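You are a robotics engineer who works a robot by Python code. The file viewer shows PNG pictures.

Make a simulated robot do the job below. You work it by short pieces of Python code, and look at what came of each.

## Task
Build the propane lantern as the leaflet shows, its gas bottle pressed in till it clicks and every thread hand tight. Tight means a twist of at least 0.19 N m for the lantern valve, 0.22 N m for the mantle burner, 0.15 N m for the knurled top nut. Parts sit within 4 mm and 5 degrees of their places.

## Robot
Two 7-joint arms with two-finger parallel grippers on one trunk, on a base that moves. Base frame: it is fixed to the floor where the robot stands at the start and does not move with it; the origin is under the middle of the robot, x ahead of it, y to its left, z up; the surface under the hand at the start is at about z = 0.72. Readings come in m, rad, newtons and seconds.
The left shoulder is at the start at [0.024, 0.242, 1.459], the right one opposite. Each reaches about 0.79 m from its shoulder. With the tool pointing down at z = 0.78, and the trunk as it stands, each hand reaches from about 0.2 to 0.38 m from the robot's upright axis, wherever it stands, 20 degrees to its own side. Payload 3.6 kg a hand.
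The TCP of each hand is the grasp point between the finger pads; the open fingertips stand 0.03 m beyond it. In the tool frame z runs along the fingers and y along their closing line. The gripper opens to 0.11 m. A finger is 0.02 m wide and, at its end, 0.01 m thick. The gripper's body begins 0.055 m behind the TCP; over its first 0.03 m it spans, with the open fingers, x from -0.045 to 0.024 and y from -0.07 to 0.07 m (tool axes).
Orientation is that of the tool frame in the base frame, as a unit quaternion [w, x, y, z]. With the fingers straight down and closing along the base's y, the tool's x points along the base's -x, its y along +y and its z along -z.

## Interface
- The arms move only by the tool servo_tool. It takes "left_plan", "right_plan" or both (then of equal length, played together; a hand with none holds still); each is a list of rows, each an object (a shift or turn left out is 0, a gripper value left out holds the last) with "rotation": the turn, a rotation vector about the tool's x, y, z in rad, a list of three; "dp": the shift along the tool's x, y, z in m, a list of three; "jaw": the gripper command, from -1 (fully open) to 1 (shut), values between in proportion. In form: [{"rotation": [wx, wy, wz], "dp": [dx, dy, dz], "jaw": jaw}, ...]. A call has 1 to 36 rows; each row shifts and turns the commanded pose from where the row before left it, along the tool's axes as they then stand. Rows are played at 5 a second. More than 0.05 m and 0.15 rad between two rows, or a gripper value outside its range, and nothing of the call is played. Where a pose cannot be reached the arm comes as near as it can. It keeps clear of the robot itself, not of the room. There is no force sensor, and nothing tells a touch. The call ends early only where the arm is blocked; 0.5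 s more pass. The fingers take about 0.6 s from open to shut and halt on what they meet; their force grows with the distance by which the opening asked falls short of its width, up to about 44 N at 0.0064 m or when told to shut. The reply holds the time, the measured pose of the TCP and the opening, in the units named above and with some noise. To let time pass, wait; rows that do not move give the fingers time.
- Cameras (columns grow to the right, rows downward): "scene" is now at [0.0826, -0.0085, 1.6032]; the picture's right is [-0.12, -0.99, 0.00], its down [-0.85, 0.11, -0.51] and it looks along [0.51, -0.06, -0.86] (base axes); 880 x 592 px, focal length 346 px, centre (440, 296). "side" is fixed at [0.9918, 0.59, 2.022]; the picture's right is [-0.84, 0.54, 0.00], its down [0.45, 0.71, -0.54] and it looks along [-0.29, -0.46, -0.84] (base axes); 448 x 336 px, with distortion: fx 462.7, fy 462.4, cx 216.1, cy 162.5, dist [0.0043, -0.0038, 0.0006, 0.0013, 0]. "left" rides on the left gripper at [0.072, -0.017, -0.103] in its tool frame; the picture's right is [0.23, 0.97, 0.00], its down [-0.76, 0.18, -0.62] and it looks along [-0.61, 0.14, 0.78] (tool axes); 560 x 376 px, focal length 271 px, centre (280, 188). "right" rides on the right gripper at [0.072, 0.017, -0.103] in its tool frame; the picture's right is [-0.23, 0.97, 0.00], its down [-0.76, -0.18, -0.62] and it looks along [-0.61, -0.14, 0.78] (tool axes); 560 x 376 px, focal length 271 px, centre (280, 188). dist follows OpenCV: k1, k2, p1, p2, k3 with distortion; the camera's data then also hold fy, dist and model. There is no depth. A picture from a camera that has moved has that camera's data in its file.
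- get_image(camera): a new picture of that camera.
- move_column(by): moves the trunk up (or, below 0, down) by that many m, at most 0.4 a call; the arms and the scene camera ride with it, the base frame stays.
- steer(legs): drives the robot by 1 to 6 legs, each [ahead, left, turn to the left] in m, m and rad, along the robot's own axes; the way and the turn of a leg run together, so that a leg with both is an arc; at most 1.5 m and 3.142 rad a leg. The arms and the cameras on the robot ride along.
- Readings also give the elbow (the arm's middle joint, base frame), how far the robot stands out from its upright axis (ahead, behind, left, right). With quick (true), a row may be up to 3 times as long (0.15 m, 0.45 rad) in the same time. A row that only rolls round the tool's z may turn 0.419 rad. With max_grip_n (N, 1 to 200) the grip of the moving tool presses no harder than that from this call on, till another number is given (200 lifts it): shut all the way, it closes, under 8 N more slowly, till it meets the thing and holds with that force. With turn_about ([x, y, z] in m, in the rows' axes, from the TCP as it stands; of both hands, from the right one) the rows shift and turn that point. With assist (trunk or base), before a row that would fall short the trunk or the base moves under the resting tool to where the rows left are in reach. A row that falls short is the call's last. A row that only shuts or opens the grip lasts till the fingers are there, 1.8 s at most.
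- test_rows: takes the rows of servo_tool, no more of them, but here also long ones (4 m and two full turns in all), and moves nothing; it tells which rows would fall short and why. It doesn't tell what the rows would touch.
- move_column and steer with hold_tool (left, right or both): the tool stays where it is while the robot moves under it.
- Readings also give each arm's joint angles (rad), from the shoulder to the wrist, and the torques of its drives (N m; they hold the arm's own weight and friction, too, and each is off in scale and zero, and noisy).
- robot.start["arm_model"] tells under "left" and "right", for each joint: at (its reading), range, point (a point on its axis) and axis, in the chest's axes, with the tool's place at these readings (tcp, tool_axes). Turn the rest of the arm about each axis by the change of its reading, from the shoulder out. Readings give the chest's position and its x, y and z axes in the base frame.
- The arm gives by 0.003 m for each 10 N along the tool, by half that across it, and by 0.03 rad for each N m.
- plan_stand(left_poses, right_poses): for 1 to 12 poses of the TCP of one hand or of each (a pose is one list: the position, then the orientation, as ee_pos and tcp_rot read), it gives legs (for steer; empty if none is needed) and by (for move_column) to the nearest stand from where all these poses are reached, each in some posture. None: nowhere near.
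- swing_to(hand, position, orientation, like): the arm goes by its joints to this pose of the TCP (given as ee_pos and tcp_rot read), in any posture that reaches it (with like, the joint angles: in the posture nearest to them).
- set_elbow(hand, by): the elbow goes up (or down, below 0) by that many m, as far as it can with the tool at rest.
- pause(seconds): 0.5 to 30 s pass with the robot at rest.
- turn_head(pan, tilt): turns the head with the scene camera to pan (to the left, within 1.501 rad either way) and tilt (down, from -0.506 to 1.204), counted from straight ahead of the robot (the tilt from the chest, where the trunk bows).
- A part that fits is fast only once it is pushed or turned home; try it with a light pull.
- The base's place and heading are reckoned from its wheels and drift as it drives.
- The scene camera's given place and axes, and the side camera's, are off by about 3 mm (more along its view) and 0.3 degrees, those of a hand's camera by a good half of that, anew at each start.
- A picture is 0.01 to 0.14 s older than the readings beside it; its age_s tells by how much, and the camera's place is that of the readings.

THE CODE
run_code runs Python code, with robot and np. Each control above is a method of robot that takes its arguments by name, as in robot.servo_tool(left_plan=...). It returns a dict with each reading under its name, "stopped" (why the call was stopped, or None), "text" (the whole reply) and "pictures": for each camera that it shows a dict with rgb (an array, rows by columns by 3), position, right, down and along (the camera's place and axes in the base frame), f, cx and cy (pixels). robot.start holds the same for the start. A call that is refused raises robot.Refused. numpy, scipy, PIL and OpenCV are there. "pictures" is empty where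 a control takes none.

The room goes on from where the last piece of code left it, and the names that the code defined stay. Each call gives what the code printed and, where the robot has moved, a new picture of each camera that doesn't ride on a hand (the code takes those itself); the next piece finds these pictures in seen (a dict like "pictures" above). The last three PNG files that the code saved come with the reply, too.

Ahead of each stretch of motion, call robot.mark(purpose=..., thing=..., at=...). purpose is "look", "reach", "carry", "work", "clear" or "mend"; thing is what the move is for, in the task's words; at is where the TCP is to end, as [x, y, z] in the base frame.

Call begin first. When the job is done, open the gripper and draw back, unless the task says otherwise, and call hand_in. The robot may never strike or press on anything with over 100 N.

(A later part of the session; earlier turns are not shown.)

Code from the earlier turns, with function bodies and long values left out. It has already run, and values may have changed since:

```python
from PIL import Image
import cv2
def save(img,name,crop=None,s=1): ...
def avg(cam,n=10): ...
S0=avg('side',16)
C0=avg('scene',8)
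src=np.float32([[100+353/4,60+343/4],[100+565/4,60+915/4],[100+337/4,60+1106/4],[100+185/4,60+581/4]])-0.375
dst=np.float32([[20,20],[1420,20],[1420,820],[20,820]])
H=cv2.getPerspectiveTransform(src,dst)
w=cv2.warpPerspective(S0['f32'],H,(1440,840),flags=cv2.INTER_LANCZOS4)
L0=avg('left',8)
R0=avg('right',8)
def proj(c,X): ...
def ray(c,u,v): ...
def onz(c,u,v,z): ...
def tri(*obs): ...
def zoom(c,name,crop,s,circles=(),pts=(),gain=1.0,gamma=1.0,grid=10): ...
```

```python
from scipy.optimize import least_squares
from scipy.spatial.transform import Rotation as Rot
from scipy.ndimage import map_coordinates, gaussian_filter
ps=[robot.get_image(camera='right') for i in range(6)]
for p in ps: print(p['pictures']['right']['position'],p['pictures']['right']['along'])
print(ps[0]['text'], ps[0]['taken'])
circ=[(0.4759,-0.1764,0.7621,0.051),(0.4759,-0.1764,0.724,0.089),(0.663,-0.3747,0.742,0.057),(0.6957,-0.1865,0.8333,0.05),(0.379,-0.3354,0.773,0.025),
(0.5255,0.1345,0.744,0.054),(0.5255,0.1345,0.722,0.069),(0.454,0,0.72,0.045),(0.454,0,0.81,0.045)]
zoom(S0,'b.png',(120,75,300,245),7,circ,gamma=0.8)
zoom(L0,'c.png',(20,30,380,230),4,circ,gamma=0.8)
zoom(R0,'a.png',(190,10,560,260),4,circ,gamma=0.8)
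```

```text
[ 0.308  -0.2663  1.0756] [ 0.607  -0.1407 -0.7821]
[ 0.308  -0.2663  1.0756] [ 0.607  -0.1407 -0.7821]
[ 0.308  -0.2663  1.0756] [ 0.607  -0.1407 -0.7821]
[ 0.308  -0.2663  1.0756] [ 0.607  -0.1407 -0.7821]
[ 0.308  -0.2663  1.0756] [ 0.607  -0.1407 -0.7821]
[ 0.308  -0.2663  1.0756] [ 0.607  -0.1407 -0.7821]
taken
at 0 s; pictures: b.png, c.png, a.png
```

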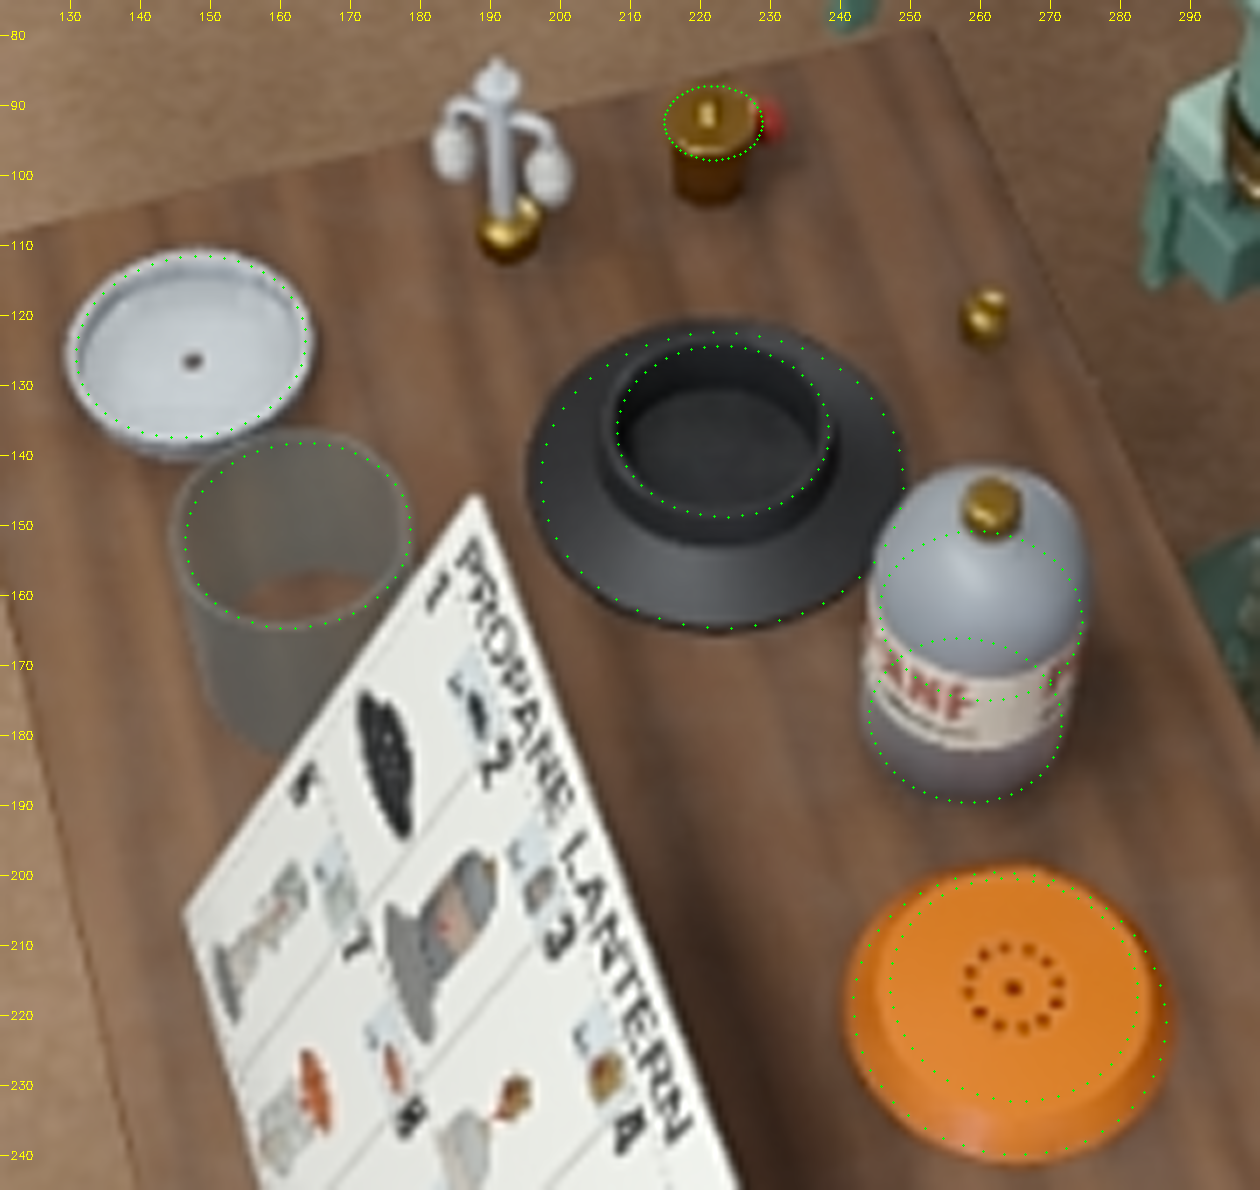

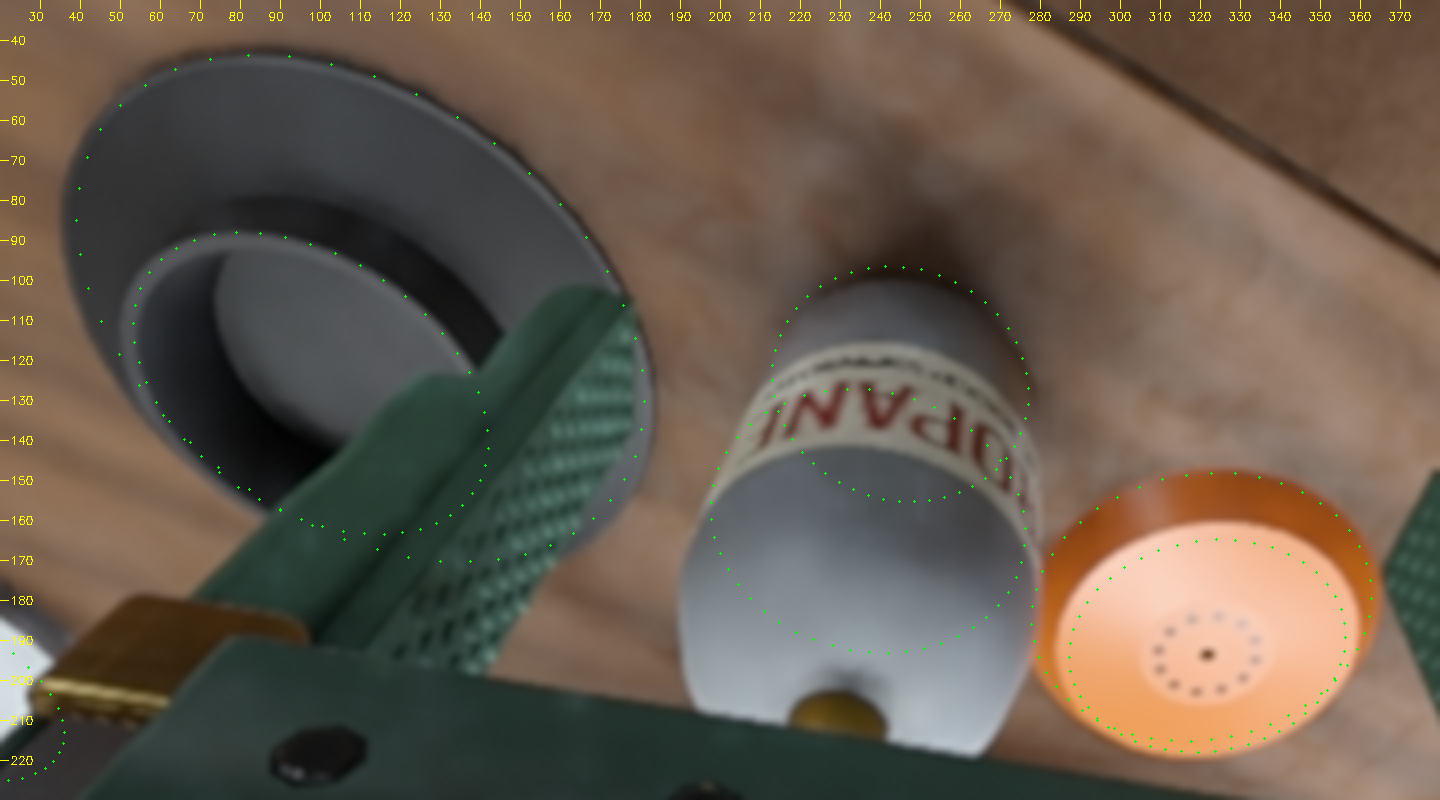

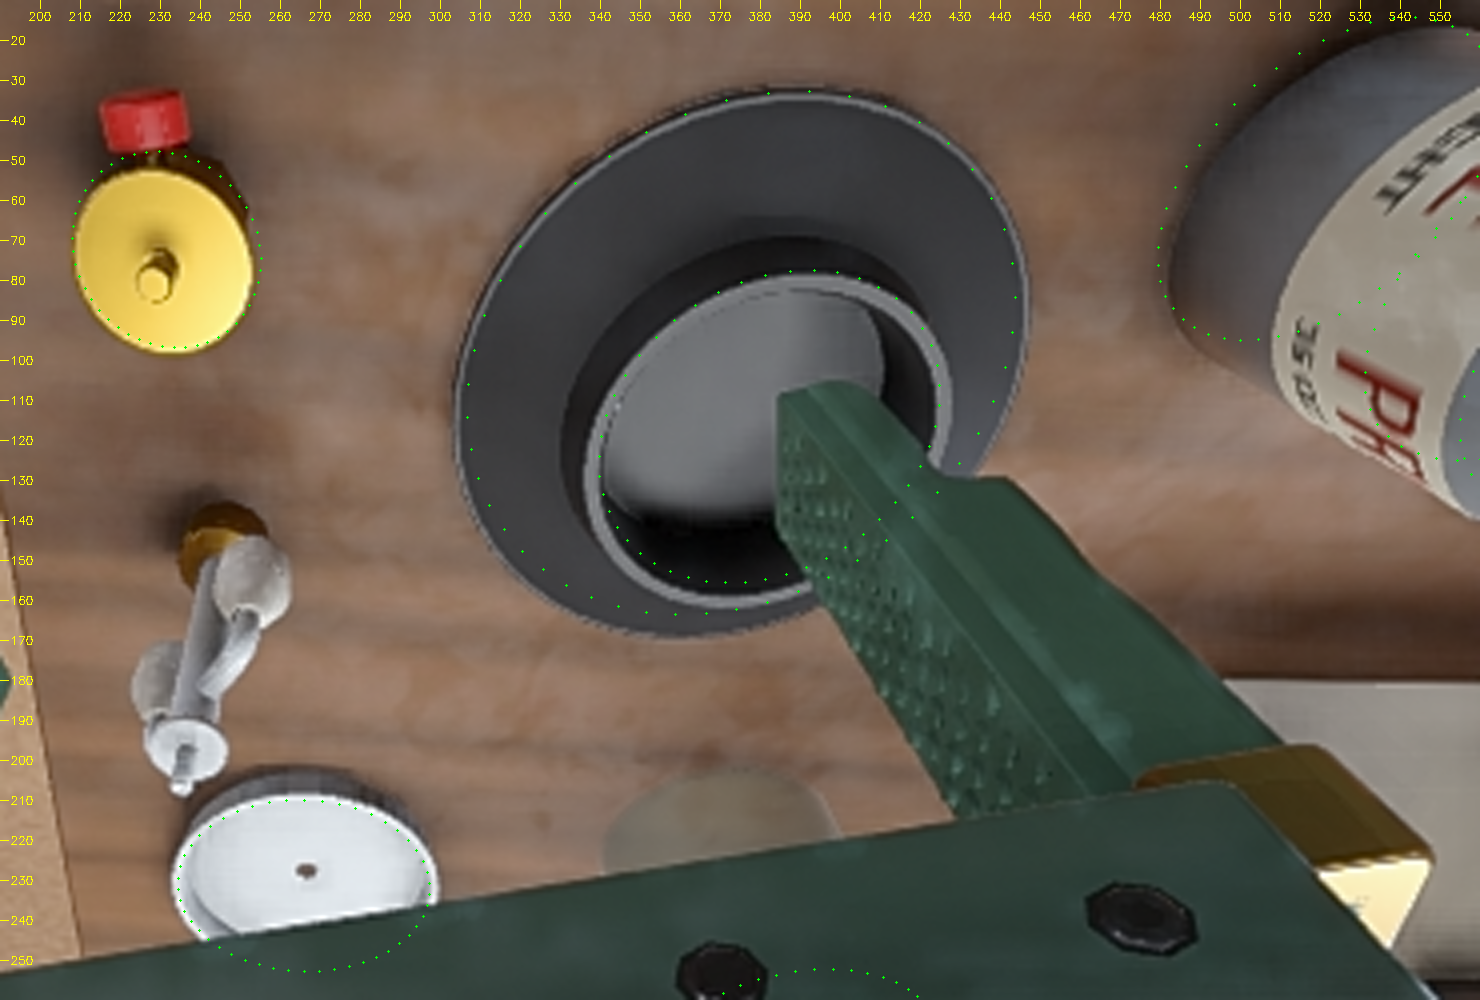

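```python
def cpts(cc,t):
    x,y,z,r=cc; return np.stack([x+r*np.cos(t),y+r*np.sin(t),z+0*t],1)
def edges(c,cc,trange=(0,360),n=60,w=3.0,pol=0,chan=None,thr=3,sig=0.0):
    # sub-pixel edge points near the projected circle; pol=+1 brighter outside, -1 darker outside, 0 colour gradient
    src=c.get('f32',c['rgb']).astype(np.float32)
    t=np.radians(np.linspace(trange[0],trange[1],n,endpoint=False))
    uv=proj(c,cpts(cc,t)); tg=proj(c,cpts(cc,t+1e-3))-uv; tg/=np.linalg.norm(tg,axis=1)[:,None]
    nr=np.stack([tg[:,1],-tg[:,0]],1); ctr=proj(c,[cc[:3]])[0]
    nr*=np.sign(((uv-ctr)*nr).sum(1))[:,None]
    s=np.arange(-w-1,w+1.01,0.1); out=[]
    for p,nn,tt in zip(uv,nr,tg):
        if not(3<p[0]<src.shape[1]-3 and 3<p[1]<src.shape[0]-3): continue
        prof=0
        for o in (-0.7,0,0.7):
            q=p+s[:,None]*nn+o*tt-0.5
            prof=prof+np.stack([map_coordinates(src[...,k],[q[:,1],q[:,0]],order=1,mode='nearest') for k in range(3)],1)/3
        from scipy.ndimage import gaussian_filter1d
        g=gaussian_filter1d(prof,5,axis=0,order=1,mode='nearest')*10
        if chan is not None: g=g@np.array(chan,float); g=g*pol if pol else abs(g)
        elif pol: g=g.mean(1)*pol
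        else: g=np.linalg.norm(g,axis=1)/1.73
        i=10+np.argmax(g[10:-10])
        if g[i]<thr or i==10 or i==len(s)-11: continue
        out.append(p+s[i]*nn)
    return np.array(out).reshape(-1,2)
def cres(c,cc,E):
    t=np.linspace(0,2*np.pi,241); uv=proj(c,cpts(cc,t))
    a=uv[:-1]; d=uv[1:]-a; m=(a+uv[1:])/2
    i=np.argmin(((E[:,None]-m[None])**2).sum(2),1)
    dn=d[i]/np.linalg.norm(d[i],axis=1)[:,None]
    e=E-a[i]; return e[:,0]*dn[:,1]-e[:,1]*dn[:,0]
def adj(c,p):
    c=dict(c); R=Rot.from_rotvec(p[3:6]).as_matrix()
    c['position']=c['position']+p[:3]
    for k in('right','down','along'): c[k]=R@c[k]
    return c
def showE(c,name,crop,s,Es,circles=(),**k):
    im=zoom(c,None,crop,s,circles,**k)
    for E in Es:
        for u,v in E: cv2.circle(im,(int((u-crop[0])*s),int((v-crop[1])*s)),2,(255,0,255),-1)
    Image.fromarray(im).save(name)
cams={'S':S0,'C':C0,'L':L0,'R':R0}
G={'frim':[0.4785,-0.1775,0.763,0.0535],'fout':[0.4785,-0.1775,0.724,0.0915],'tray':[0.663,-0.3747,0.742,0.060],'glass':[0.6975,-0.1875,0.834,0.0525],
'vdisc':[0.3805,-0.3355,0.773,0.0235],'captop':[0.5245,0.1345,0.741,0.058],'capbot':[0.5245,0.1345,0.722,0.0705],'lab1':[0.456,0.001,0.832,0.048],'lab0':[0.456,0.001,0.78,0.048],'bdisc':[0.4896,-0.3587,0.8444,0.012]}
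spec=[('frim','R',(90,330),-1,None,3),('frim','L',(130,300),-1,None,2),('frim','C',(0,360),-1,None,2),('frim','S',(0,360),-1,None,2),
('fout','R',(70,340),1,[1,0,-1],3),('fout','L',(130,330),1,[1,0,-1],3),('fout','C',(0,360),1,[1,0,-1],2),('fout','S',(170,480),1,[1,0,-1],2),
('tray','R',(75,290),-1,None,3),('tray','C',(-90,170),-1,None,2),('tray','S',(0,360),-1,None,2),
('glass','C',(0,360),-1,None,2),('glass','S',(0,360),-1,None,2),
('vdisc','R',(0,360),-1,None,3),('vdisc','C',(0,360),-1,None,2),
('captop','L',(0,360),-1,None,3),('captop','S',(0,360),-1,None,2),
('capbot','L',(100,260),-1,[1,0,-1],3),('capbot','S',(-40,160),-1,[1,0,-1],2),
('lab1','L',(120,250),1,[1,0,-1],4),('lab1','R',(200,270),1,[1,0,-1],6),('lab1','S',(-10,120),1,[1,0,-1],3),
('lab0','L',(125,240),-1,None,4),('lab0','R',(200,300),-1,None,6),('lab0','S',(-10,120),-1,None,3),('bdisc','R',(20,340),-1,None,2)]
def getE(cams): return [(n,k,edges(cams[k],G[n],tr,40,w,pol,ch)) for n,k,tr,pol,ch,w in spec]
EE=getE(cams)
showE(S0,'b.png',(120,75,300,245),7,[E for n,k,E in EE if k=='S'],gamma=0.8)
showE(L0,'c.png',(20,30,380,230),4,[E for n,k,E in EE if k=='L'],gamma=0.8)
showE(R0,'a.png',(190,10,560,260),4,[E for n,k,E in EE if k=='R'],gamma=0.8)
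```

```text
at 0 s; pictures: b.png, c.png, a.png
```

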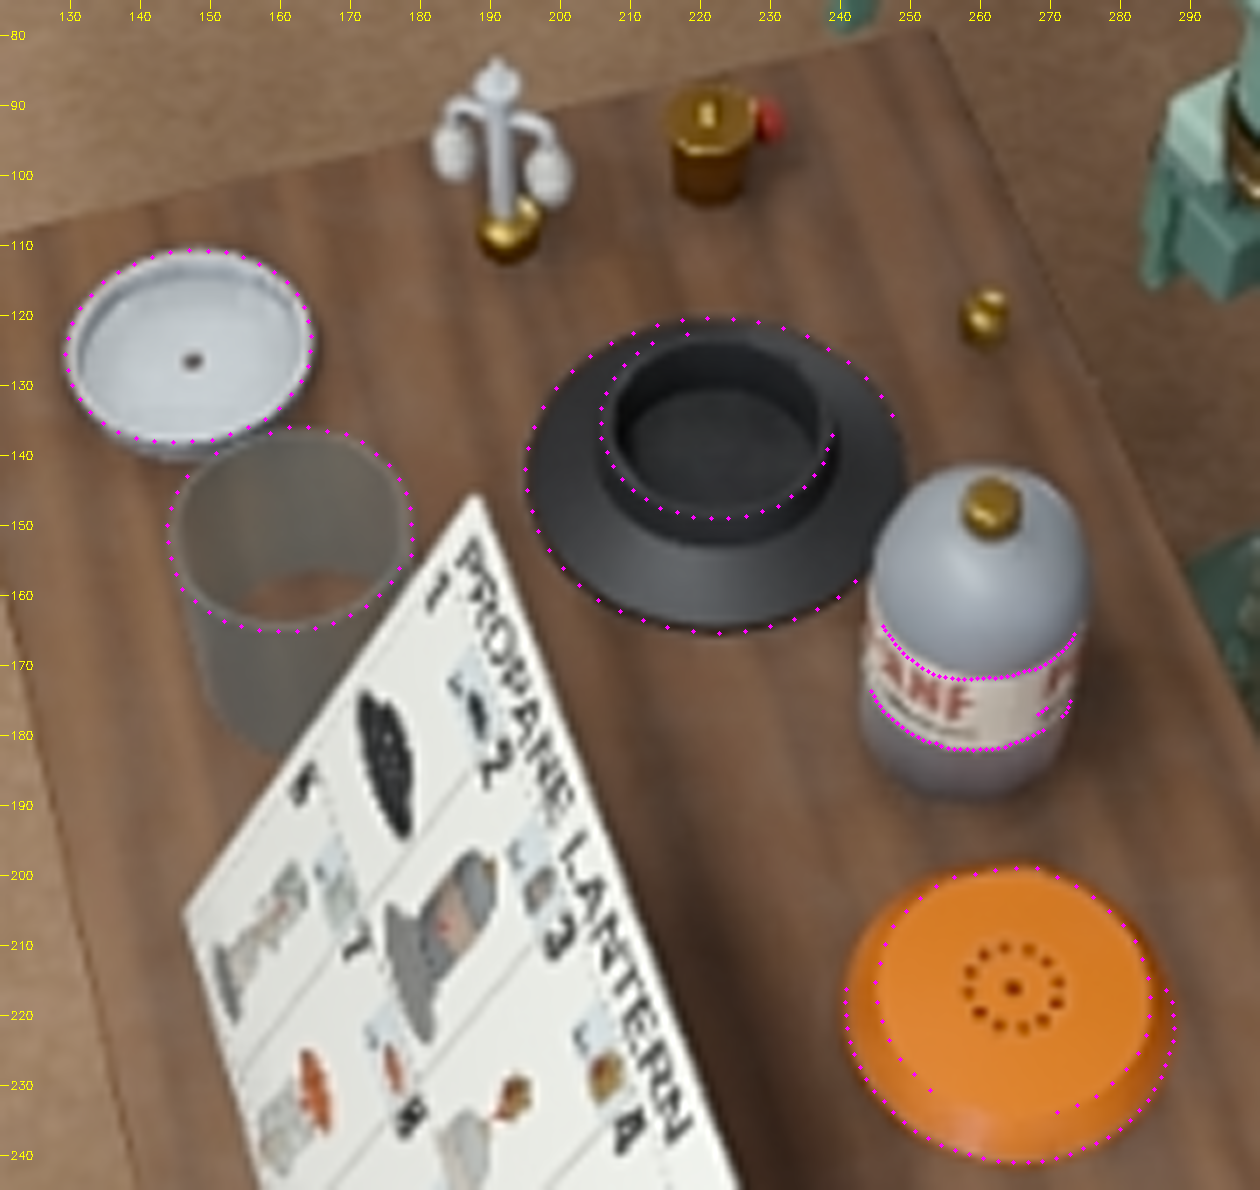

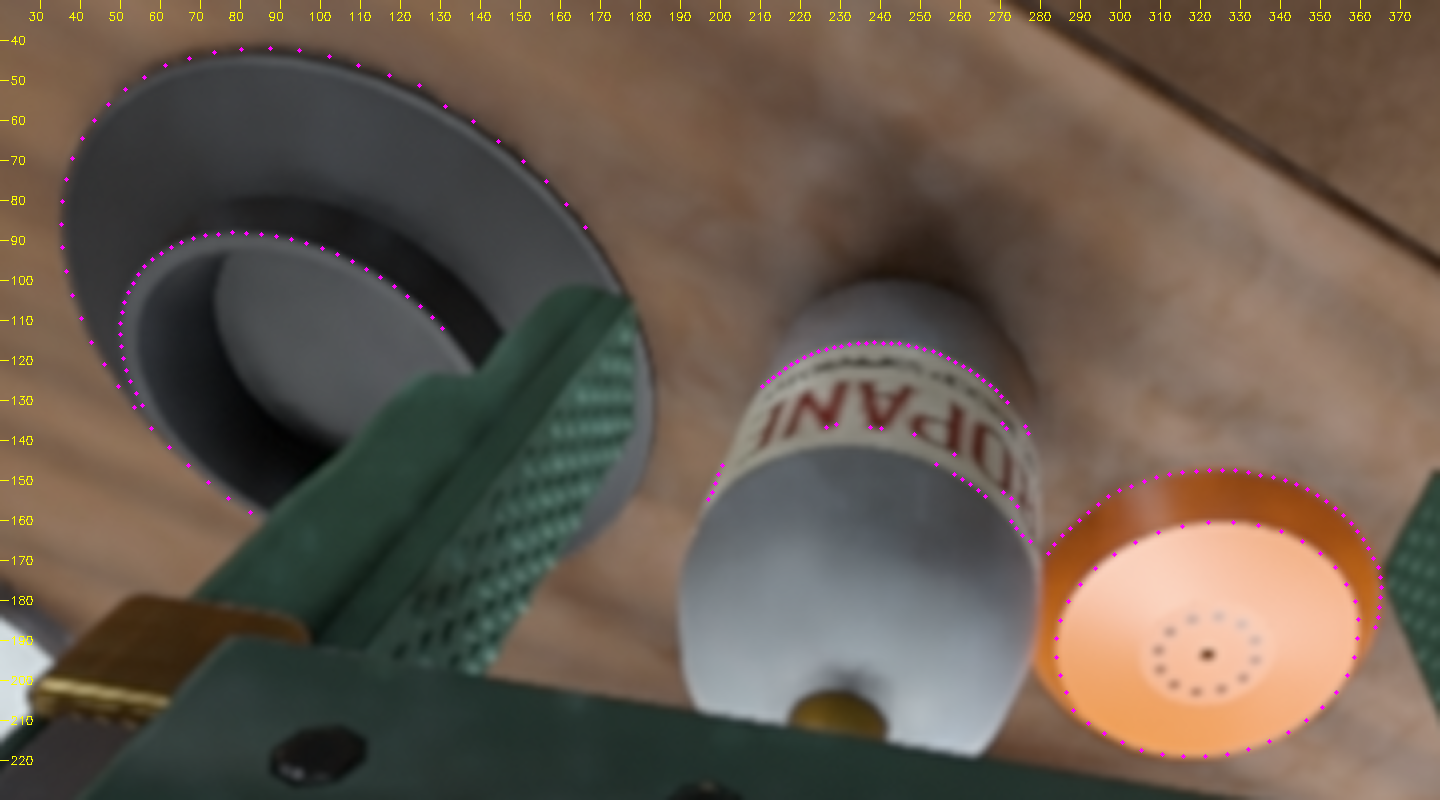

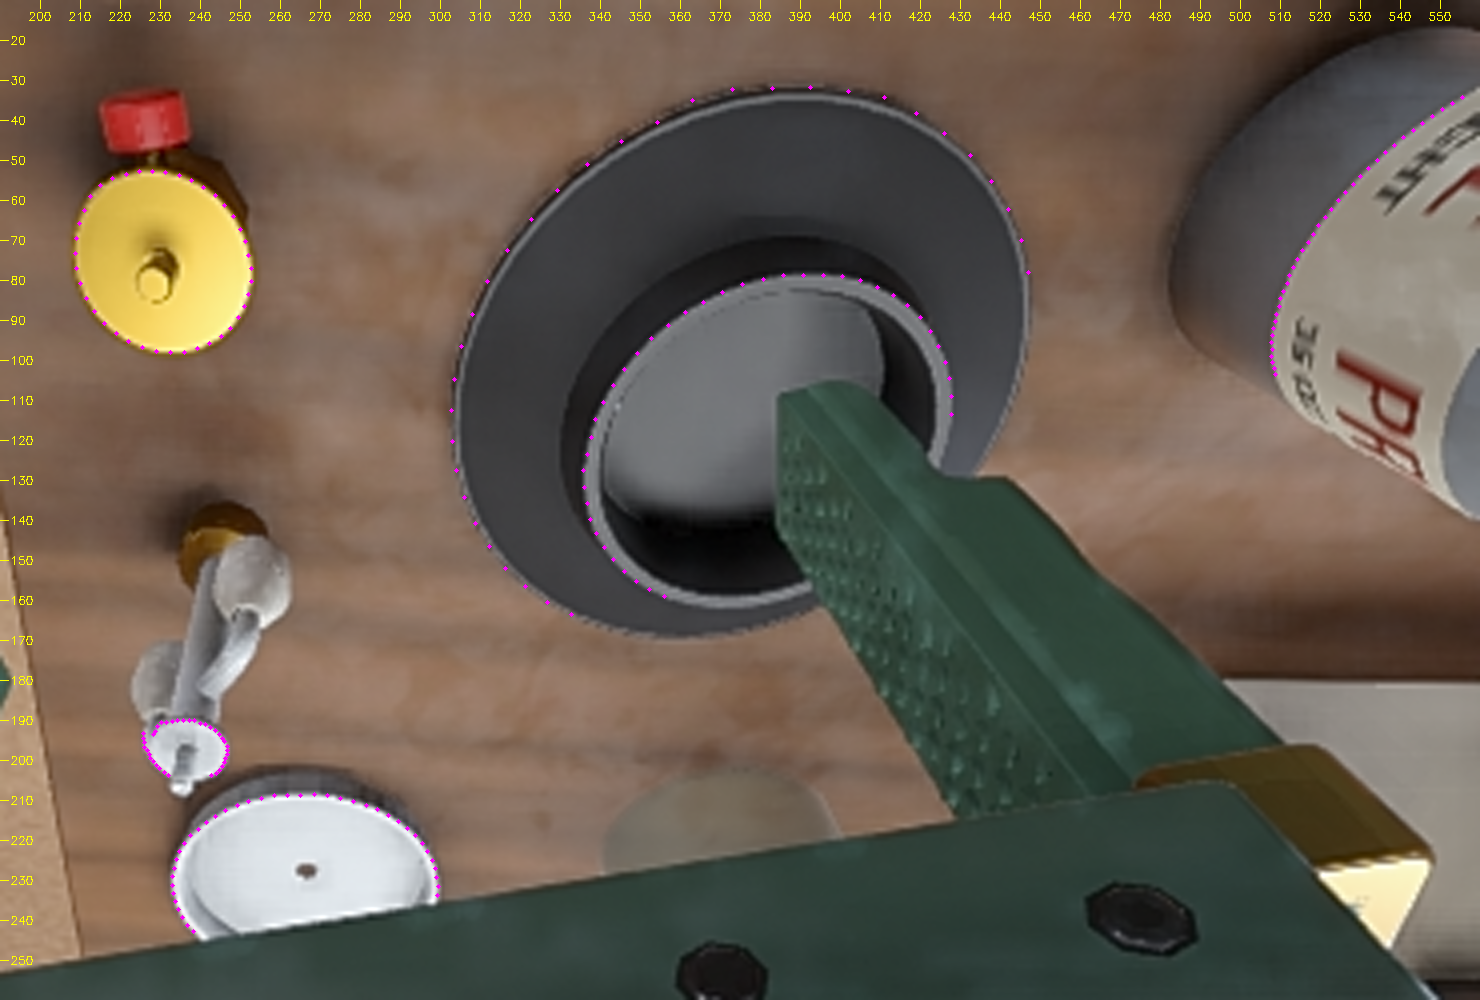

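```python
G['lab1']=[0.4565,0.001,0.838,0.048]
EE=getE(cams)
groups={'foot':['frim','fout'],'tray':['tray'],'glass':['glass'],'valve':['vdisc'],'cap':['captop','capbot'],'bottle':['lab1','lab0'],'burner':['bdisc']}
ptobs=[('tray',[('R',266.6,227.6),('S',147.6,126.5),('C',532.4,270),('L',6.0,195.0)],0.728),('burner',[('R',235.3,207),('S',190.8,84)],0.86),('cap',[('L',321.8,193.6),('S',264.8,216.1)],0.744),
('valve',[('R',228.4,81.2)],0.785),('valve',[('S',221.5,92.3),('R',230.6,75.3)],0.773),('burner',[('S',191,87.2),('R',236.6,197.3)],0.844)]
names=list(G); gn=list(groups); cn=list(cams)
def unpack(x):
    i=0; xy={}; 
    for g in gn: xy[g]=x[i:i+2]; i+=2
    GG={}
    for g in gn:
        for n in groups[g]: GG[n]=[*xy[g],x[i],x[i+1]]; i+=2
    zs=x[i:i+len(ptobs)]; i+=len(ptobs)
    cp={k:x[i+6*j:i+6*j+6] for j,k in enumerate(cn)}
    return xy,GG,zs,cp
x0=np.concatenate([G[groups[g][0]][:2] for g in gn]+[G[n][2:] for g in gn for n in groups[g]]+[[p[2] for p in ptobs]]+[np.zeros(24)])
def res(x):
    xy,GG,zs,cp=unpack(x); cc={k:adj(cams[k],cp[k]) for k in cn}; r=[]
    for n,k,E in EE:
        if len(E)>3: r.append(cres(cc[k],GG[n],E)/0.35*np.sqrt(8/len(E)))
    for (g,ob,_),z in zip(ptobs,zs):
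        for k,u,v in ob: r.append((proj(cc[k],[*xy[g],z])[0]-[u,v])/0.35)
    r=np.concatenate(r); r=np.sign(r)*np.sqrt(2*(np.sqrt(1+r*r)-1))
    pr=[cp[k]/np.array([0.003]*3+[0.005]*3)/(0.6 if k in 'LR' else 1) for k in cn]
    return np.concatenate([r]+pr)
sol=least_squares(res,x0,x_scale=0.001)
xy,GG,zs,cp=unpack(sol.x)
for n in GG: print(n,np.array(GG[n]))
print(zs); print(cp)
cc={k:adj(cams[k],cp[k]) for k in cn}
for n,k,E in EE:
    if len(E)>3: r=cres(cc[k],GG[n],E); print(n,k,len(E),round(np.median(r),2),round(np.median(abs(r)),2))
print('nut',tri((cc['S'],260.7,120.5),(cc['C'],494.4,387.2)))
```

```text
frim [ 0.4801 -0.1775  0.7617  0.0551]
fout [ 0.4801 -0.1775  0.723   0.0944]
tray [ 0.6661 -0.3749  0.7365  0.061 ]
glass [ 0.7002 -0.1878  0.8331  0.0549]
vdisc [ 0.3816 -0.3373  0.77    0.0236]
captop [0.5275 0.1364 0.7386 0.0603]
capbot [0.5275 0.1364 0.7217 0.0726]
lab1 [0.4594 0.0027 0.8357 0.0486]
lab0 [0.4594 0.0027 0.7759 0.0489]
bdisc [ 0.4915 -0.3588  0.8398  0.0113]
[0.7227 0.8553 0.7415 0.7862 0.7667 0.8393]
{'S': array([-0.0017, -0.0005,  0.0007,  0.0029, -0.0021,  0.002 ]), 'C': array([ 0.0016, -0.0002,  0.0029, -0.0018, -0.0016, -0.0032]), 'L': array([-0.0003, -0.0004,  0.0014,  0.0016,  0.0016,  0.0004]), 'R': array([ 0.0003,  0.0006, -0.0027, -0.0008,  0.0005, -0.001 ])}
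frim R 40 0.06 0.09
frim L 37 0.04 0.08
frim C 32 -0.09 0.1
frim S 28 -0.15 0.15
fout R 33 0.07 0.17
fout L 40 -0.26 0.33
fout C 30 0.18 0.21
fout S 39 0.0 0.09
tray R 40 0.02 0.09
tray C 14 -0.07 0.12
tray S 40 0.0 0.07
glass C 20 0.0 0.18
glass S 37 -0.01 0.12
vdisc R 40 0.05 0.15
vdisc C 40 -0.03 0.08
captop L 40 -0.02 0.07
captop S 35 0.08 0.13
capbot L 40 0.1 0.15
capbot S 40 -0.09 0.11
lab1 L 37 0.31 0.47
lab1 R 5 -0.03 0.03
lab1 S 40 0.03 0.24
lab0 L 39 -0.08 0.12
lab0 R 38 -0.0 0.08
lab0 S 40 -0.07 0.1
bdisc R 38 0.03 0.17
nut (array([ 0.318 , -0.1794,  0.7315]), [array([-0.02, -0.04]), array([-0.04,  0.02])])
at 0 s; pictures: none, as the robot has not moved
```

```python
def Rq(q): return Rot.from_quat([q[1],q[2],q[3],q[0]]).as_matrix()
def qR(R): q=Rot.from_matrix(R).as_quat(); return [float(q[3]),float(q[0]),float(q[1]),float(q[2])]
def Rz(a): return Rot.from_rotvec([0,0,a]).as_matrix()
DOWN=np.diag([-1.,1,-1])
def down(yaw): return Rz(np.radians(yaw))@DOWN
def side(az,pitch,camup=True):
    a,p=np.radians([az,pitch]); z=np.array([np.cos(a)*np.cos(p),np.sin(a)*np.cos(p),-np.sin(p)])
    y=np.array([np.sin(a),-np.cos(a),0])*(1 if camup else -1); x=np.cross(y,z); return np.stack([x,y,z],1)
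def pose(p,R): return [float(v) for v in p]+qR(R)
print(side(0,0),side(0,90))
rp=[pose([0.3816,-0.3373,0.77],down(0)),pose([0.48,-0.1775,0.93],down(0)),pose([0.4915,-0.3588,0.85],down(0)),pose([0.318,-0.179,0.755],down(0)),pose([0.48,-0.1775,1.12],down(0))]
far=[pose([0.608,-0.375,0.755],down(90)),pose([0.648,-0.188,0.83],down(90)),pose([0.43,-0.1775,1.21],down(90))]
lp=[pose([0.459,0.003,0.82],side(-45,10)),pose([0.48,-0.1775,0.82],side(-45,10)),pose([0.5275,0.17,0.76],down(0))]
for nm,a,b in [('near',lp,rp),('all',lp,rp+far),('far',None,far),('l',lp,None)]:
    try:
        kw={}
        if a: kw['left_poses']=a
        if b: kw['right_poses']=b
        r=robot.plan_stand(**kw); print(nm,{k:v for k,v in r.items() if k!='pictures'})
    except Exception as e: print(nm,e)
# table edges
for u,v in [(165,357),(568,417),(248,211),(561,246)]: print(onz(cc['C'],u,v,0.72))
for u,v in [(253,79),(110,110),(365,336)]: print(onz(cc['S'],u,v,0.72))
print('leaflet',tri((cc['S'],188.2,145.7),(cc['C'],431.5,219.5)),tri((cc['S'],241.2,288.7),(cc['C'],265,206.5)),onz(cc['C'],431.5,291,0.72),onz(cc['C'],296,278,0.72))
```

```text
[[ 0.  0.  1.]
 [ 0. -1.  0.]
 [ 1.  0. -0.]] [[ 1.  0.  0.]
 [ 0. -1.  0.]
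 [ 0.  0. -1.]]
near {'stopped': None, 'text': 'legs: [[0.075, -0.075, 0.0]]\nby: -0.3', 'legs': [[0.075, -0.075, 0.0]], 'by': -0.3}
all {'stopped': None, 'text': 'legs: [[0.075, -0.075, 0.0]]\nby: -0.3', 'legs': [[0.075, -0.075, 0.0]], 'by': -0.3}
far {'stopped': None, 'text': 'legs: [[0.075, 0.0, 0.0]]\nby: -0.4', 'legs': [[0.075, 0.0, 0.0]], 'by': -0.4}
l {'stopped': None, 'text': 'legs: []\nby: -0.4', 'legs': [], 'by': -0.4}
[0.5137 0.6821 0.72  ]
[ 0.2254 -0.3466  0.72  ]
[1.0382 0.544  0.72  ]
[ 0.7497 -0.4937  0.72  ]
[ 0.2215 -0.3643  0.72  ]
[ 0.7446 -0.517   0.72  ]
[0.5    0.5636 0.72  ]
leaflet (array([ 0.668 , -0.0633,  0.9855]), [array([-0.13, -0.14]), array([-0.16,  0.1 ])]) (array([0.7662, 0.3413, 0.9822]), [array([-0.11, -0.07]), array([-0.1 ,  0.03])]) [ 0.6311 -0.0542  0.72  ] [0.7303 0.3539 0.72  ]
at 0 s; pictures: scene, side
```

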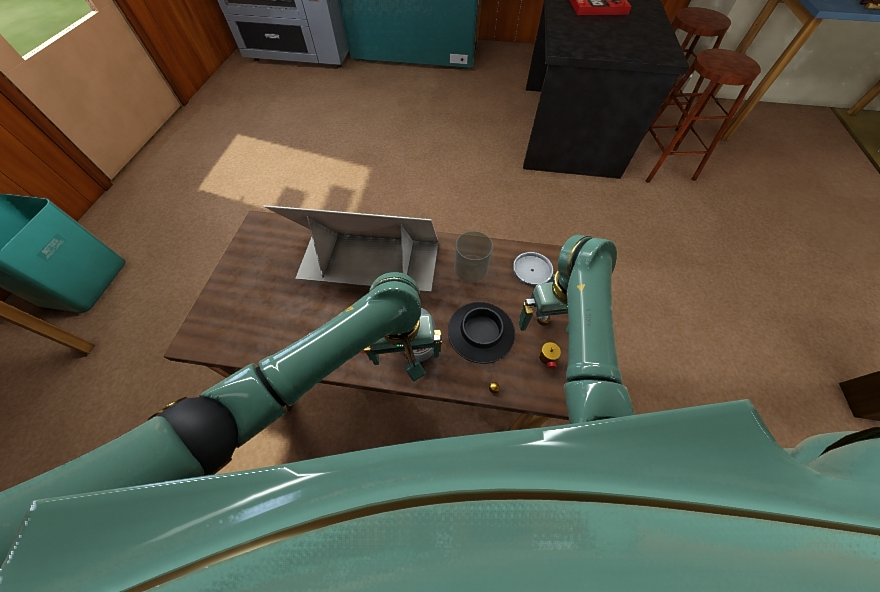

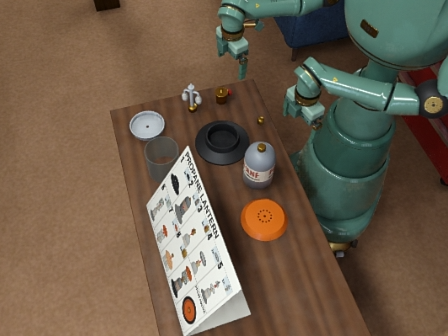

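```python
AM=robot.start['arm_model']
def fk(h,q,chest=None,allpts=False):
    m=AM[h]; R=np.eye(3); t=np.zeros(3); pts=[]; axs=[]
    for i in range(7):
        a=np.array(m['axis'][i]); a/=np.linalg.norm(a); p=np.array(m['point'][i])
        pts.append(R@p+t); axs.append(R@a)
        Ri=Rot.from_rotvec(a*(q[i]-m['at'][i])).as_matrix()
        t=t+R@(p-Ri@p); R=R@Ri
    P=R@np.array(m['tcp'])+t; T=R@np.array(m['tool_axes']).T
    pts=np.array(pts); axs=np.array(axs)
    if chest is not None:
        cp_,CR=chest; P=CR@P+cp_; T=CR@T; pts=pts@CR.T+cp_; axs=axs@CR.T
    return (P,T,pts,axs) if allpts else (P,T)
def chest_of(r): return np.array(r['chest position']),np.array(r['chest axes']).T
def jac(h,q,chest):
    P,T,pts,axs=fk(h,q,chest,True); return np.vstack([np.cross(axs,P-pts).T,axs.T])
def ik(h,p,R,q0,chest,it=60):
    q=np.array(q0,float); rg=np.array(AM[h]['range'])
    for i in range(it):
        P,T=fk(h,q,chest); e=np.r_[p-P,0.2*Rot.from_matrix(R@T.T).as_rotvec()]
        if np.linalg.norm(e)<1e-5: break
        J=jac(h,q,chest); J[3:]*=0.2
        dq=J.T@np.linalg.solve(J@J.T+1e-4*np.eye(6),e); dq*=min(1,0.3/np.abs(dq).max())
        q=np.clip(q+dq,rg[:,0]+0.02,rg[:,1]-0.02)
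    return q,np.linalg.norm(e)
st=robot.start
for h in('left','right'): print(fk(h,st[h+'_joint angles'],chest_of(st)))
print(onz(cc['S'],340,250,0.05),onz(cc['S'],325,243,0.15),onz(cc['S'],300,185,0.6),onz(cc['S'],292,152,0.2))
zoom(S0,'b.png',(240,60,448,290),5,[(0,0,0.15,0.27),(0,0,0.72,0.13)],pts=[(0.28,-0.325,0.1)],gamma=0.7)
zoom(C0,'a.png',(400,370,640,460),5,pts=[(0.28,-0.325,z) for z in (0.7,0.6,0.5,0.4,0.3,0.2)],gamma=0.7)
```

```text
(array([0.3466, 0.026 , 0.9642]), array([[-0.9999,  0.0008,  0.0006],
       [ 0.0008,  1.    , -0.0008],
       [-0.0006, -0.0008, -0.9999]]))
(array([ 0.3806, -0.2831,  0.9688]), array([[-0.9999,  0.0005,  0.0009],
       [ 0.0005,  1.    ,  0.0003],
       [-0.0009,  0.0003, -0.9999]]))
[0.0892 0.2108 0.05  ] [0.1685 0.1708 0.15  ] [0.2993 0.0533 0.6   ] [ 0.0253 -0.2613  0.2   ]
at 0 s; pictures: b.png, a.png
```

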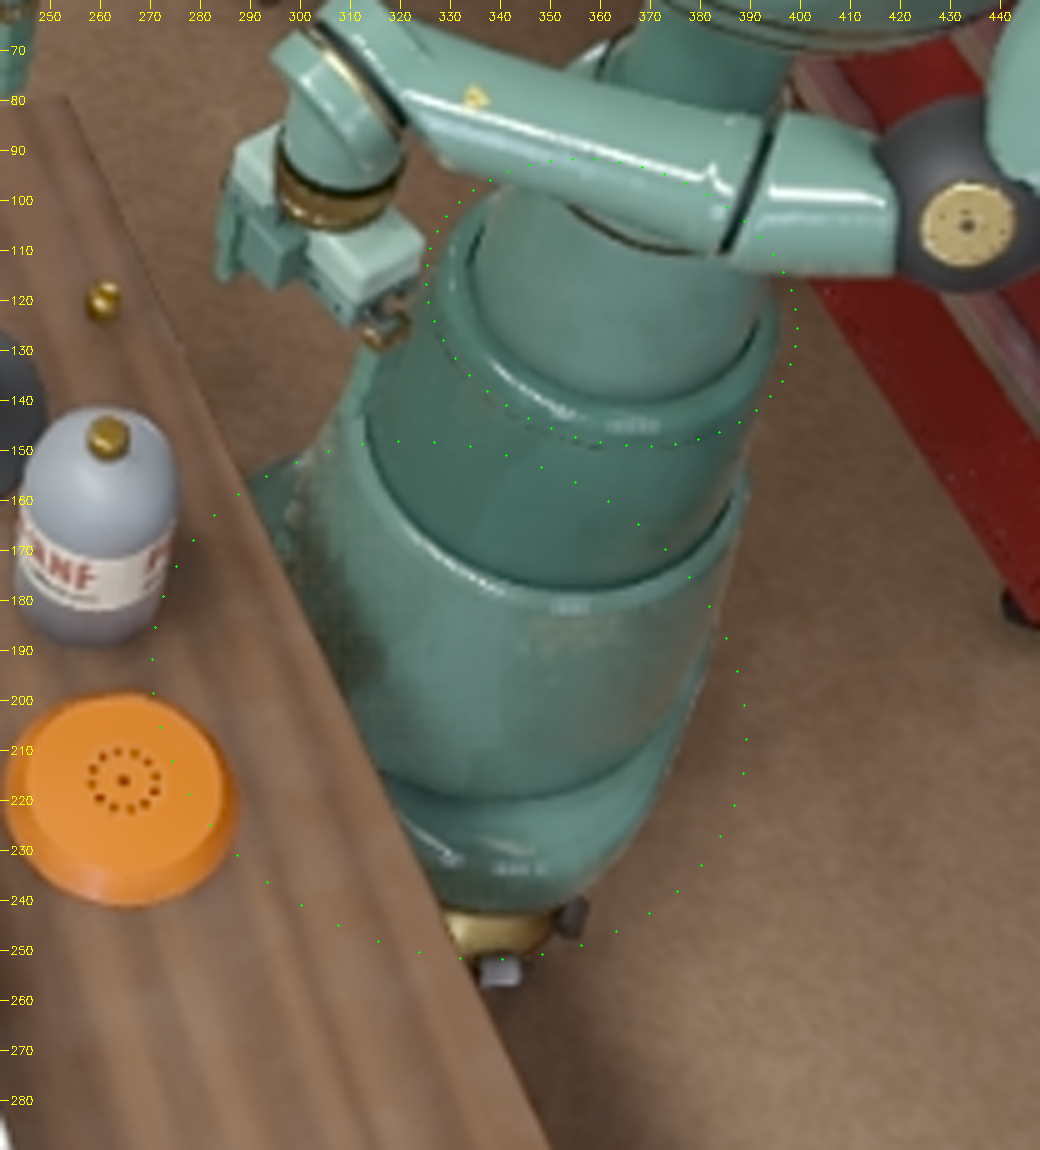

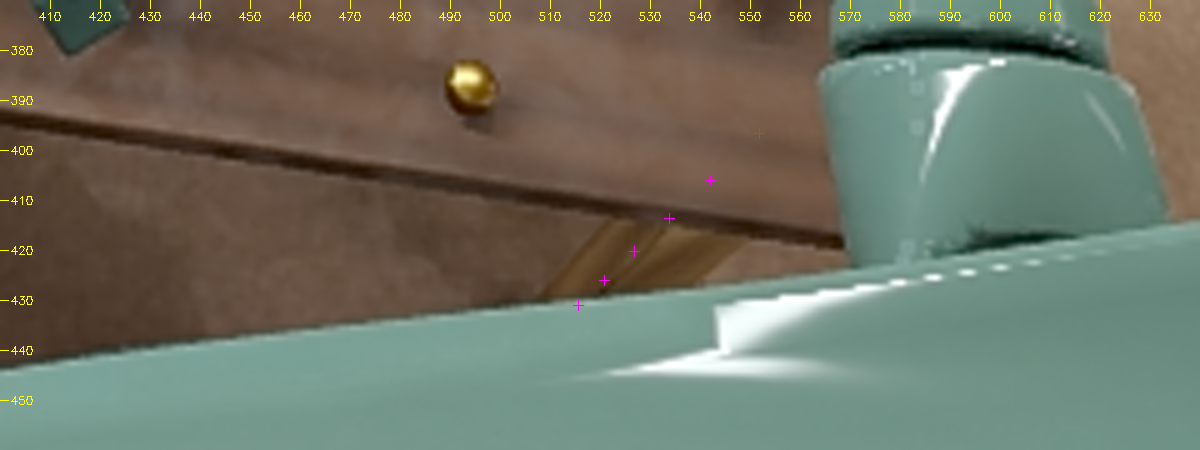

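```python
def family(h,p,R,q0,chest,n=40):
    q,e=ik(h,np.array(p),R,q0,chest,200)
    if e>1e-3: return e,[]
    out=[q]; rg=np.array(AM[h]['range'])
    for sg in(1,-1):
        qq=q.copy(); prev=None
        for i in range(n):
            N=np.linalg.svd(jac(h,qq,chest))[2][-1]
            N=N*(np.sign(N[2])*sg if prev is None else np.sign(N@prev)); prev=N
            q2,e=ik(h,np.array(p),R,qq+0.12*N,chest,20)
            if e>3e-4 or np.linalg.norm(q2-qq)<0.05: break
            qq=q2; out=out+[qq] if sg==1 else [qq]+out
    return 0,out
qr0=np.array(st['right_joint angles']); ql0=np.array(st['left_joint angles'])
for by in(-0.2,-0.25):
    ch=(np.array([0.104,0,1.4626+by]),chest_of(st)[1]); print('by',by)
    T=[('right','bottle',[0.459,0.003,0.85],down(0)),('right','valve',[0.3816,-0.3373,0.785],down(0)),('right','ax',[0.48,-0.1775,0.95],down(0)),('right','ax',[0.48,-0.1775,1.1],down(0)),('right','ax',[0.48,-0.23,1.22],down(0)),
    ('right','tray',[0.608,-0.375,0.755],down(90)),('right','trayside',[0.666,-0.317,0.755],down(0)),('right','glass',[0.648,-0.188,0.83],down(90)),('right','nut',[0.318,-0.179,0.755],down(0)),
    ('left','hold',[0.48,-0.1775,0.815],side(-55,15)),('left','hold',[0.48,-0.1775,0.815],side(-55,15,False))]
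    for h,nm,p,R in T:
        e,F=family(h,p,R,qr0 if h=='right' else ql0,ch)
        print(nm,p,round(e,4),len(F))
        if F:
            for q in (F[0],F[len(F)//2],F[-1]): print('    ',np.round(q,2),np.round(fk(h,q,ch,True)[2][3],2))
```

```text
by -0.2
bottle [0.459, 0.003, 0.85] 0 7
     [ 0.37 -0.11 -0.72  1.55  2.38  2.42  2.98] [ 0.25 -0.19  0.98]
     [ 0.28 -0.23 -0.57  1.55  2.16  2.44  2.8 ] [ 0.23 -0.16  0.98]
     [ 0.19 -0.38 -0.4   1.55  1.96  2.38  2.65] [ 0.2  -0.11  0.98]
valve [0.3816, -0.3373, 0.785] 0 15
     [-0.2   0.4   0.    1.91  2.84  2.07  2.57] [ 0.09 -0.36  0.97]
     [-0.13  0.01  0.3   1.91  2.41  2.21  2.07] [ 0.11 -0.25  0.95]
     [ 0.08 -0.38  0.7   1.91  2.08  2.1   1.65] [ 0.17 -0.14  0.96]
ax [0.48, -0.1775, 0.95] 0.1538 0
ax [0.48, -0.1775, 1.1] 0.3203 0
ax [0.48, -0.23, 1.22] 0.2352 0
tray [0.608, -0.375, 0.755] 0 30
     [0.73 0.22 0.05 0.57 2.82 1.55 0.89] [ 0.35 -0.31  1.05]
     [ 0.95 -0.04  1.36  0.57  1.7   1.34  0.62] [ 0.38 -0.26  1.08]
     [1.23 0.07 2.53 0.57 0.64 0.94 0.78] [ 0.41 -0.28  1.13]
trayside [0.666, -0.317, 0.755] 0.0275 0
glass [0.648, -0.188, 0.83] 0 15
     [ 0.81  0.04 -0.37  0.76  2.84  1.85  1.21] [ 0.37 -0.24  1.06]
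     [ 0.79 -0.17  0.18  0.76  2.31  1.85  0.98] [ 0.36 -0.19  1.06]
     [ 0.9  -0.36  0.79  0.76  1.83  1.69  0.85] [ 0.37 -0.15  1.09]
nut [0.318, -0.179, 0.755] 0 11
     [-0.28  0.27 -0.43  2.    2.6   1.98  2.98] [ 0.06 -0.31  0.96]
     [-0.37 -0.02 -0.2   2.    2.4   1.99  2.66] [ 0.03 -0.23  0.96]
     [-0.4  -0.38  0.07  2.    2.22  1.87  2.33] [ 0.04 -0.13  0.98]
hold [0.48, -0.1775, 0.815] 0 20
     [ 0.26 -0.08 -1.01  1.12  0.36 -0.02  2.95] [0.21 0.19 0.96]
     [ 0.23 -0.1  -0.96  1.12  1.19 -0.04  2.09] [0.21 0.19 0.96]
     [ 0.01 -0.37 -0.41  1.12  1.34 -0.47  1.58] [0.15 0.12 0.97]
hold [0.48, -0.1775, 0.815] 0 61
     [ 1.08 -0.25 -2.52  1.12 -0.47 -1.03  2.83] [0.37 0.15 1.09]
     [ 0.27 -0.07 -1.03  1.12 -0.57 -0.02  0.77] [0.22 0.19 0.96]
     [ 0.01 -0.35 -0.43  1.12  1.34 -0.46 -1.56] [0.15 0.12 0.97]
by -0.25
bottle [0.459, 0.003, 0.85] 0 11
     [ 0.52 -0.02 -0.84  1.66  2.42  2.66  2.98] [ 0.29 -0.21  0.95]
     [ 0.39 -0.15 -0.68  1.66  2.03  2.81  2.64] [ 0.26 -0.18  0.93]
     [ 0.24 -0.38 -0.44  1.66  1.69  2.75  2.36] [ 0.21 -0.11  0.94]
valve [0.3816, -0.3373, 0.785] 0 18
     [-0.18  0.5  -0.01  2.05  2.83  2.26  2.56] [ 0.1  -0.39  0.93]
     [-0.12  0.06  0.28  2.05  2.23  2.53  1.89] [ 0.11 -0.27  0.9 ]
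     [ 0.11 -0.38  0.67  2.05  1.87  2.38  1.45] [ 0.18 -0.14  0.92]
ax [0.48, -0.1775, 0.95] 0.2517 0
ax [0.48, -0.1775, 1.1] 0.3267 0
ax [0.48, -0.23, 1.22] 0.2258 0
tray [0.608, -0.375, 0.755] 0 33
     [ 0.65  0.3  -0.08  0.88  2.84  1.85  0.86] [ 0.32 -0.33  0.99]
     [ 0.93 -0.16  1.21  0.88  1.74  1.6   0.41] [ 0.38 -0.22  1.03]
     [ 1.43 -0.    2.52  0.88  0.73  0.9   0.64] [ 0.43 -0.26  1.14]
trayside [0.666, -0.317, 0.755] 0.0041 0
glass [0.648, -0.188, 0.83] 0 15
     [ 0.83  0.11 -0.46  0.95  2.84  2.07  1.17] [ 0.37 -0.26  1.01]
     [ 0.78 -0.1  -0.01  0.95  2.33  2.14  0.9 ] [ 0.36 -0.21  1.01]
     [ 0.85 -0.36  0.56  0.95  1.85  1.98  0.71] [ 0.36 -0.15  1.03]
nut [0.318, -0.179, 0.755] 0 13
     [-0.22  0.38 -0.5   2.17  2.57  2.22  2.98] [ 0.08 -0.34  0.92]
     [-0.35  0.04 -0.24  2.17  2.27  2.27  2.55] [ 0.04 -0.25  0.91]
     [-0.4  -0.38  0.01  2.17  2.07  2.12  2.19] [ 0.03 -0.13  0.93]
hold [0.48, -0.1775, 0.815] 0 12
     [ 0.19 -0.07 -0.92  1.36  0.39 -0.25  2.98] [0.2  0.2  0.91]
     [ 0.08 -0.17 -0.73  1.36  0.77 -0.35  2.43] [0.17 0.17 0.91]
     [-0.05 -0.35 -0.47  1.36  0.97 -0.54  2.02] [0.13 0.12 0.92]
hold [0.48, -0.1775, 0.815] 0 47
     [ 1.27 -0.25 -2.53  1.36 -0.29 -1.13  2.81] [0.4  0.15 1.09]
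     [ 0.39  0.04 -1.22  1.36 -0.42 -0.28  0.97] [0.25 0.23 0.92]
     [-0.05 -0.35 -0.48  1.36  0.97 -0.54 -1.11] [0.13 0.12 0.92]
at 0 s; pictures: none, as the robot has not moved
```

```python
import time
def rodr(a,t):
    K=np.array([[0,-a[2],a[1]],[a[2],0,-a[0]],[-a[1],a[0],0]]); return np.eye(3)+np.sin(t)*K+(1-np.cos(t))*K@K
_M={h:([np.array(a)/np.linalg.norm(a) for a in AM[h]['axis']],[np.array(p) for p in AM[h]['point']],np.array(AM[h]['at']),np.array(AM[h]['tcp']),np.array(AM[h]['tool_axes']).T) for h in AM}
def fk(h,q,chest=None,allpts=False):
    A,Pp,at,tcp,TA=_M[h]; R=np.eye(3); t=np.zeros(3); pts=[]; axs=[]
    for i in range(7):
        a=A[i]; p=Pp[i]; pts.append(R@p+t); axs.append(R@a)
        Ri=rodr(a,q[i]-at[i]); t=t+R@(p-Ri@p); R=R@Ri
    P=R@tcp+t; T=R@TA; pts=np.array(pts); axs=np.array(axs)
    if chest is not None:
        cp_,CR=chest; P=CR@P+cp_; T=CR@T; pts=pts@CR.T+cp_; axs=axs@CR.T
    return (P,T,pts,axs) if allpts else (P,T)
def ikz(h,p,z,q0,chest,it=60):
    # position + tool z only (roll free)
    q=np.array(q0,float); rg=np.array(AM[h]['range'])
    for i in range(it):
        P,T,pts,axs=fk(h,q,chest,True); e=np.r_[p-P,0.2*(z-T[:,2])]
        if np.linalg.norm(e)<1e-4: break
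        J=np.vstack([np.cross(axs,P-pts).T,0.2*np.cross(axs,T[:,2]).T])
        dq=J.T@np.linalg.solve(J@J.T+1e-4*np.eye(6),e); dq*=min(1,0.4/np.abs(dq).max())
        q=np.clip(q+dq,rg[:,0]+0.03,rg[:,1]-0.03)
    return q,np.linalg.norm(e)
rng=np.random.default_rng(0)
def survey(h,p,z,ch,n=40):
    rg=np.array(AM[h]['range']); S=[]
    for i in range(n):
        q0=rng.uniform(rg[:,0],rg[:,1]); q0[0]=rng.uniform(-.3,1.5); q0[1]=rng.uniform(0,1.6); q0[2]=rng.uniform(-1.3,1.3); q0[3]=1.5;q0[6]=0
        q,e=ikz(h,np.array(p),np.array(z),q0,ch,40)
        if e<3e-4: S.append(q)
    for sg in(1,-1):
        B=sorted([q for q in S if q[5]*sg>0],key=lambda q:fk(h,q,ch,True)[2][3][2])
        for q in (B[::max(1,len(B)//2)]+B[-1:] if B else []): print('   ',np.round(q[:6],2),np.round(fk(h,q,ch,True)[2][3],2))
t0=time.time()
for by in(-0.12,-0.2):
    ch=(np.array([0.104,0,1.4626+by]),chest_of(st)[1])
    for z in(0.95,1.11):
        print(by,z); survey('right',[0.48,-0.1775,z],[0,0,-1],ch)
print(time.time()-t0)
```

```text
-0.12 0.95
    [ 0.19 -0.17 -0.06  1.83  1.81  2.71] [ 0.21 -0.19  1.04]
    [ 0.41  0.42 -0.64  1.83  2.83  2.38] [ 0.26 -0.35  1.08]
    [ 1.7   0.46 -2.44  1.83 -1.92  0.88] [ 0.41 -0.36  1.35]
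    [ 1.7   0.46 -2.44  1.83 -1.92  0.88] [ 0.41 -0.36  1.35]
    [ 0.19 -0.23 -0.01  1.83  0.87 -2.67] [ 0.21 -0.17  1.05]
    [ 0.42  0.44 -0.67  1.83  1.49 -2.36] [ 0.26 -0.36  1.08]
    [ 1.15  0.71 -1.68  1.83  1.6  -1.54] [ 0.36 -0.42  1.23]
-0.12 1.11
    [ 1.02  0.69 -1.02  2.04 -2.83  2.45] [ 0.35 -0.42  1.21]
    [ 1.07  0.71 -1.08  2.04 -2.74  2.36] [ 0.35 -0.43  1.23]
    [-1.1   2.52  0.87  2.04 -1.74  1.23] [ 0.37 -0.41  1.44]
    [-1.1   2.52  0.87  2.04 -1.74  1.23] [ 0.37 -0.41  1.44]
    [ 0.87  0.6  -0.82  2.04  2.41 -2.83] [ 0.34 -0.4   1.18]
    [ 0.99  0.68 -0.98  2.04  2.22 -2.5 ] [ 0.35 -0.42  1.21]
    [-1.08  2.53  0.84  2.04  2.09 -1.2 ] [ 0.37 -0.4   1.45]
-0.2 0.95
    [ 0.6   0.51 -0.71  1.97  2.83  2.69] [ 0.3  -0.38  1.04]
    [ 0.87  0.69 -1.09  1.97 -2.83  2.18] [ 0.33 -0.42  1.1 ]
    [ 0.87  0.69 -1.09  1.97 -2.83  2.18] [ 0.33 -0.42  1.1 ]
    [ 0.55  0.46 -0.65  1.97  2.04 -2.83] [ 0.29 -0.36  1.02]
    [ 0.61  0.52 -0.74  1.97  1.95 -2.64] [ 0.3  -0.38  1.04]
    [ 1.15  0.76 -1.44  1.97  1.81 -1.86] [ 0.35 -0.44  1.16]
-0.2 1.11
    [ 1.21  0.67 -0.98  2.04 -2.83  2.7 ] [ 0.37 -0.42  1.18]
    [ 1.35  0.73 -1.16  2.04 -2.52  2.4 ] [ 0.37 -0.43  1.21]
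    [ 1.42  0.75 -1.24  2.04 -2.42  2.3 ] [ 0.37 -0.43  1.23]
    [ 1.17  0.65 -0.92  2.04  2.7  -2.83] [ 0.37 -0.41  1.17]
    [ 1.23  0.68 -1.    2.04  2.57 -2.64] [ 0.37 -0.42  1.19]
    [ 1.72  0.79 -1.6   2.04  2.32 -1.93] [ 0.36 -0.44  1.29]
2.4907727241516113
at 0 s; pictures: none, as the robot has not moved
```

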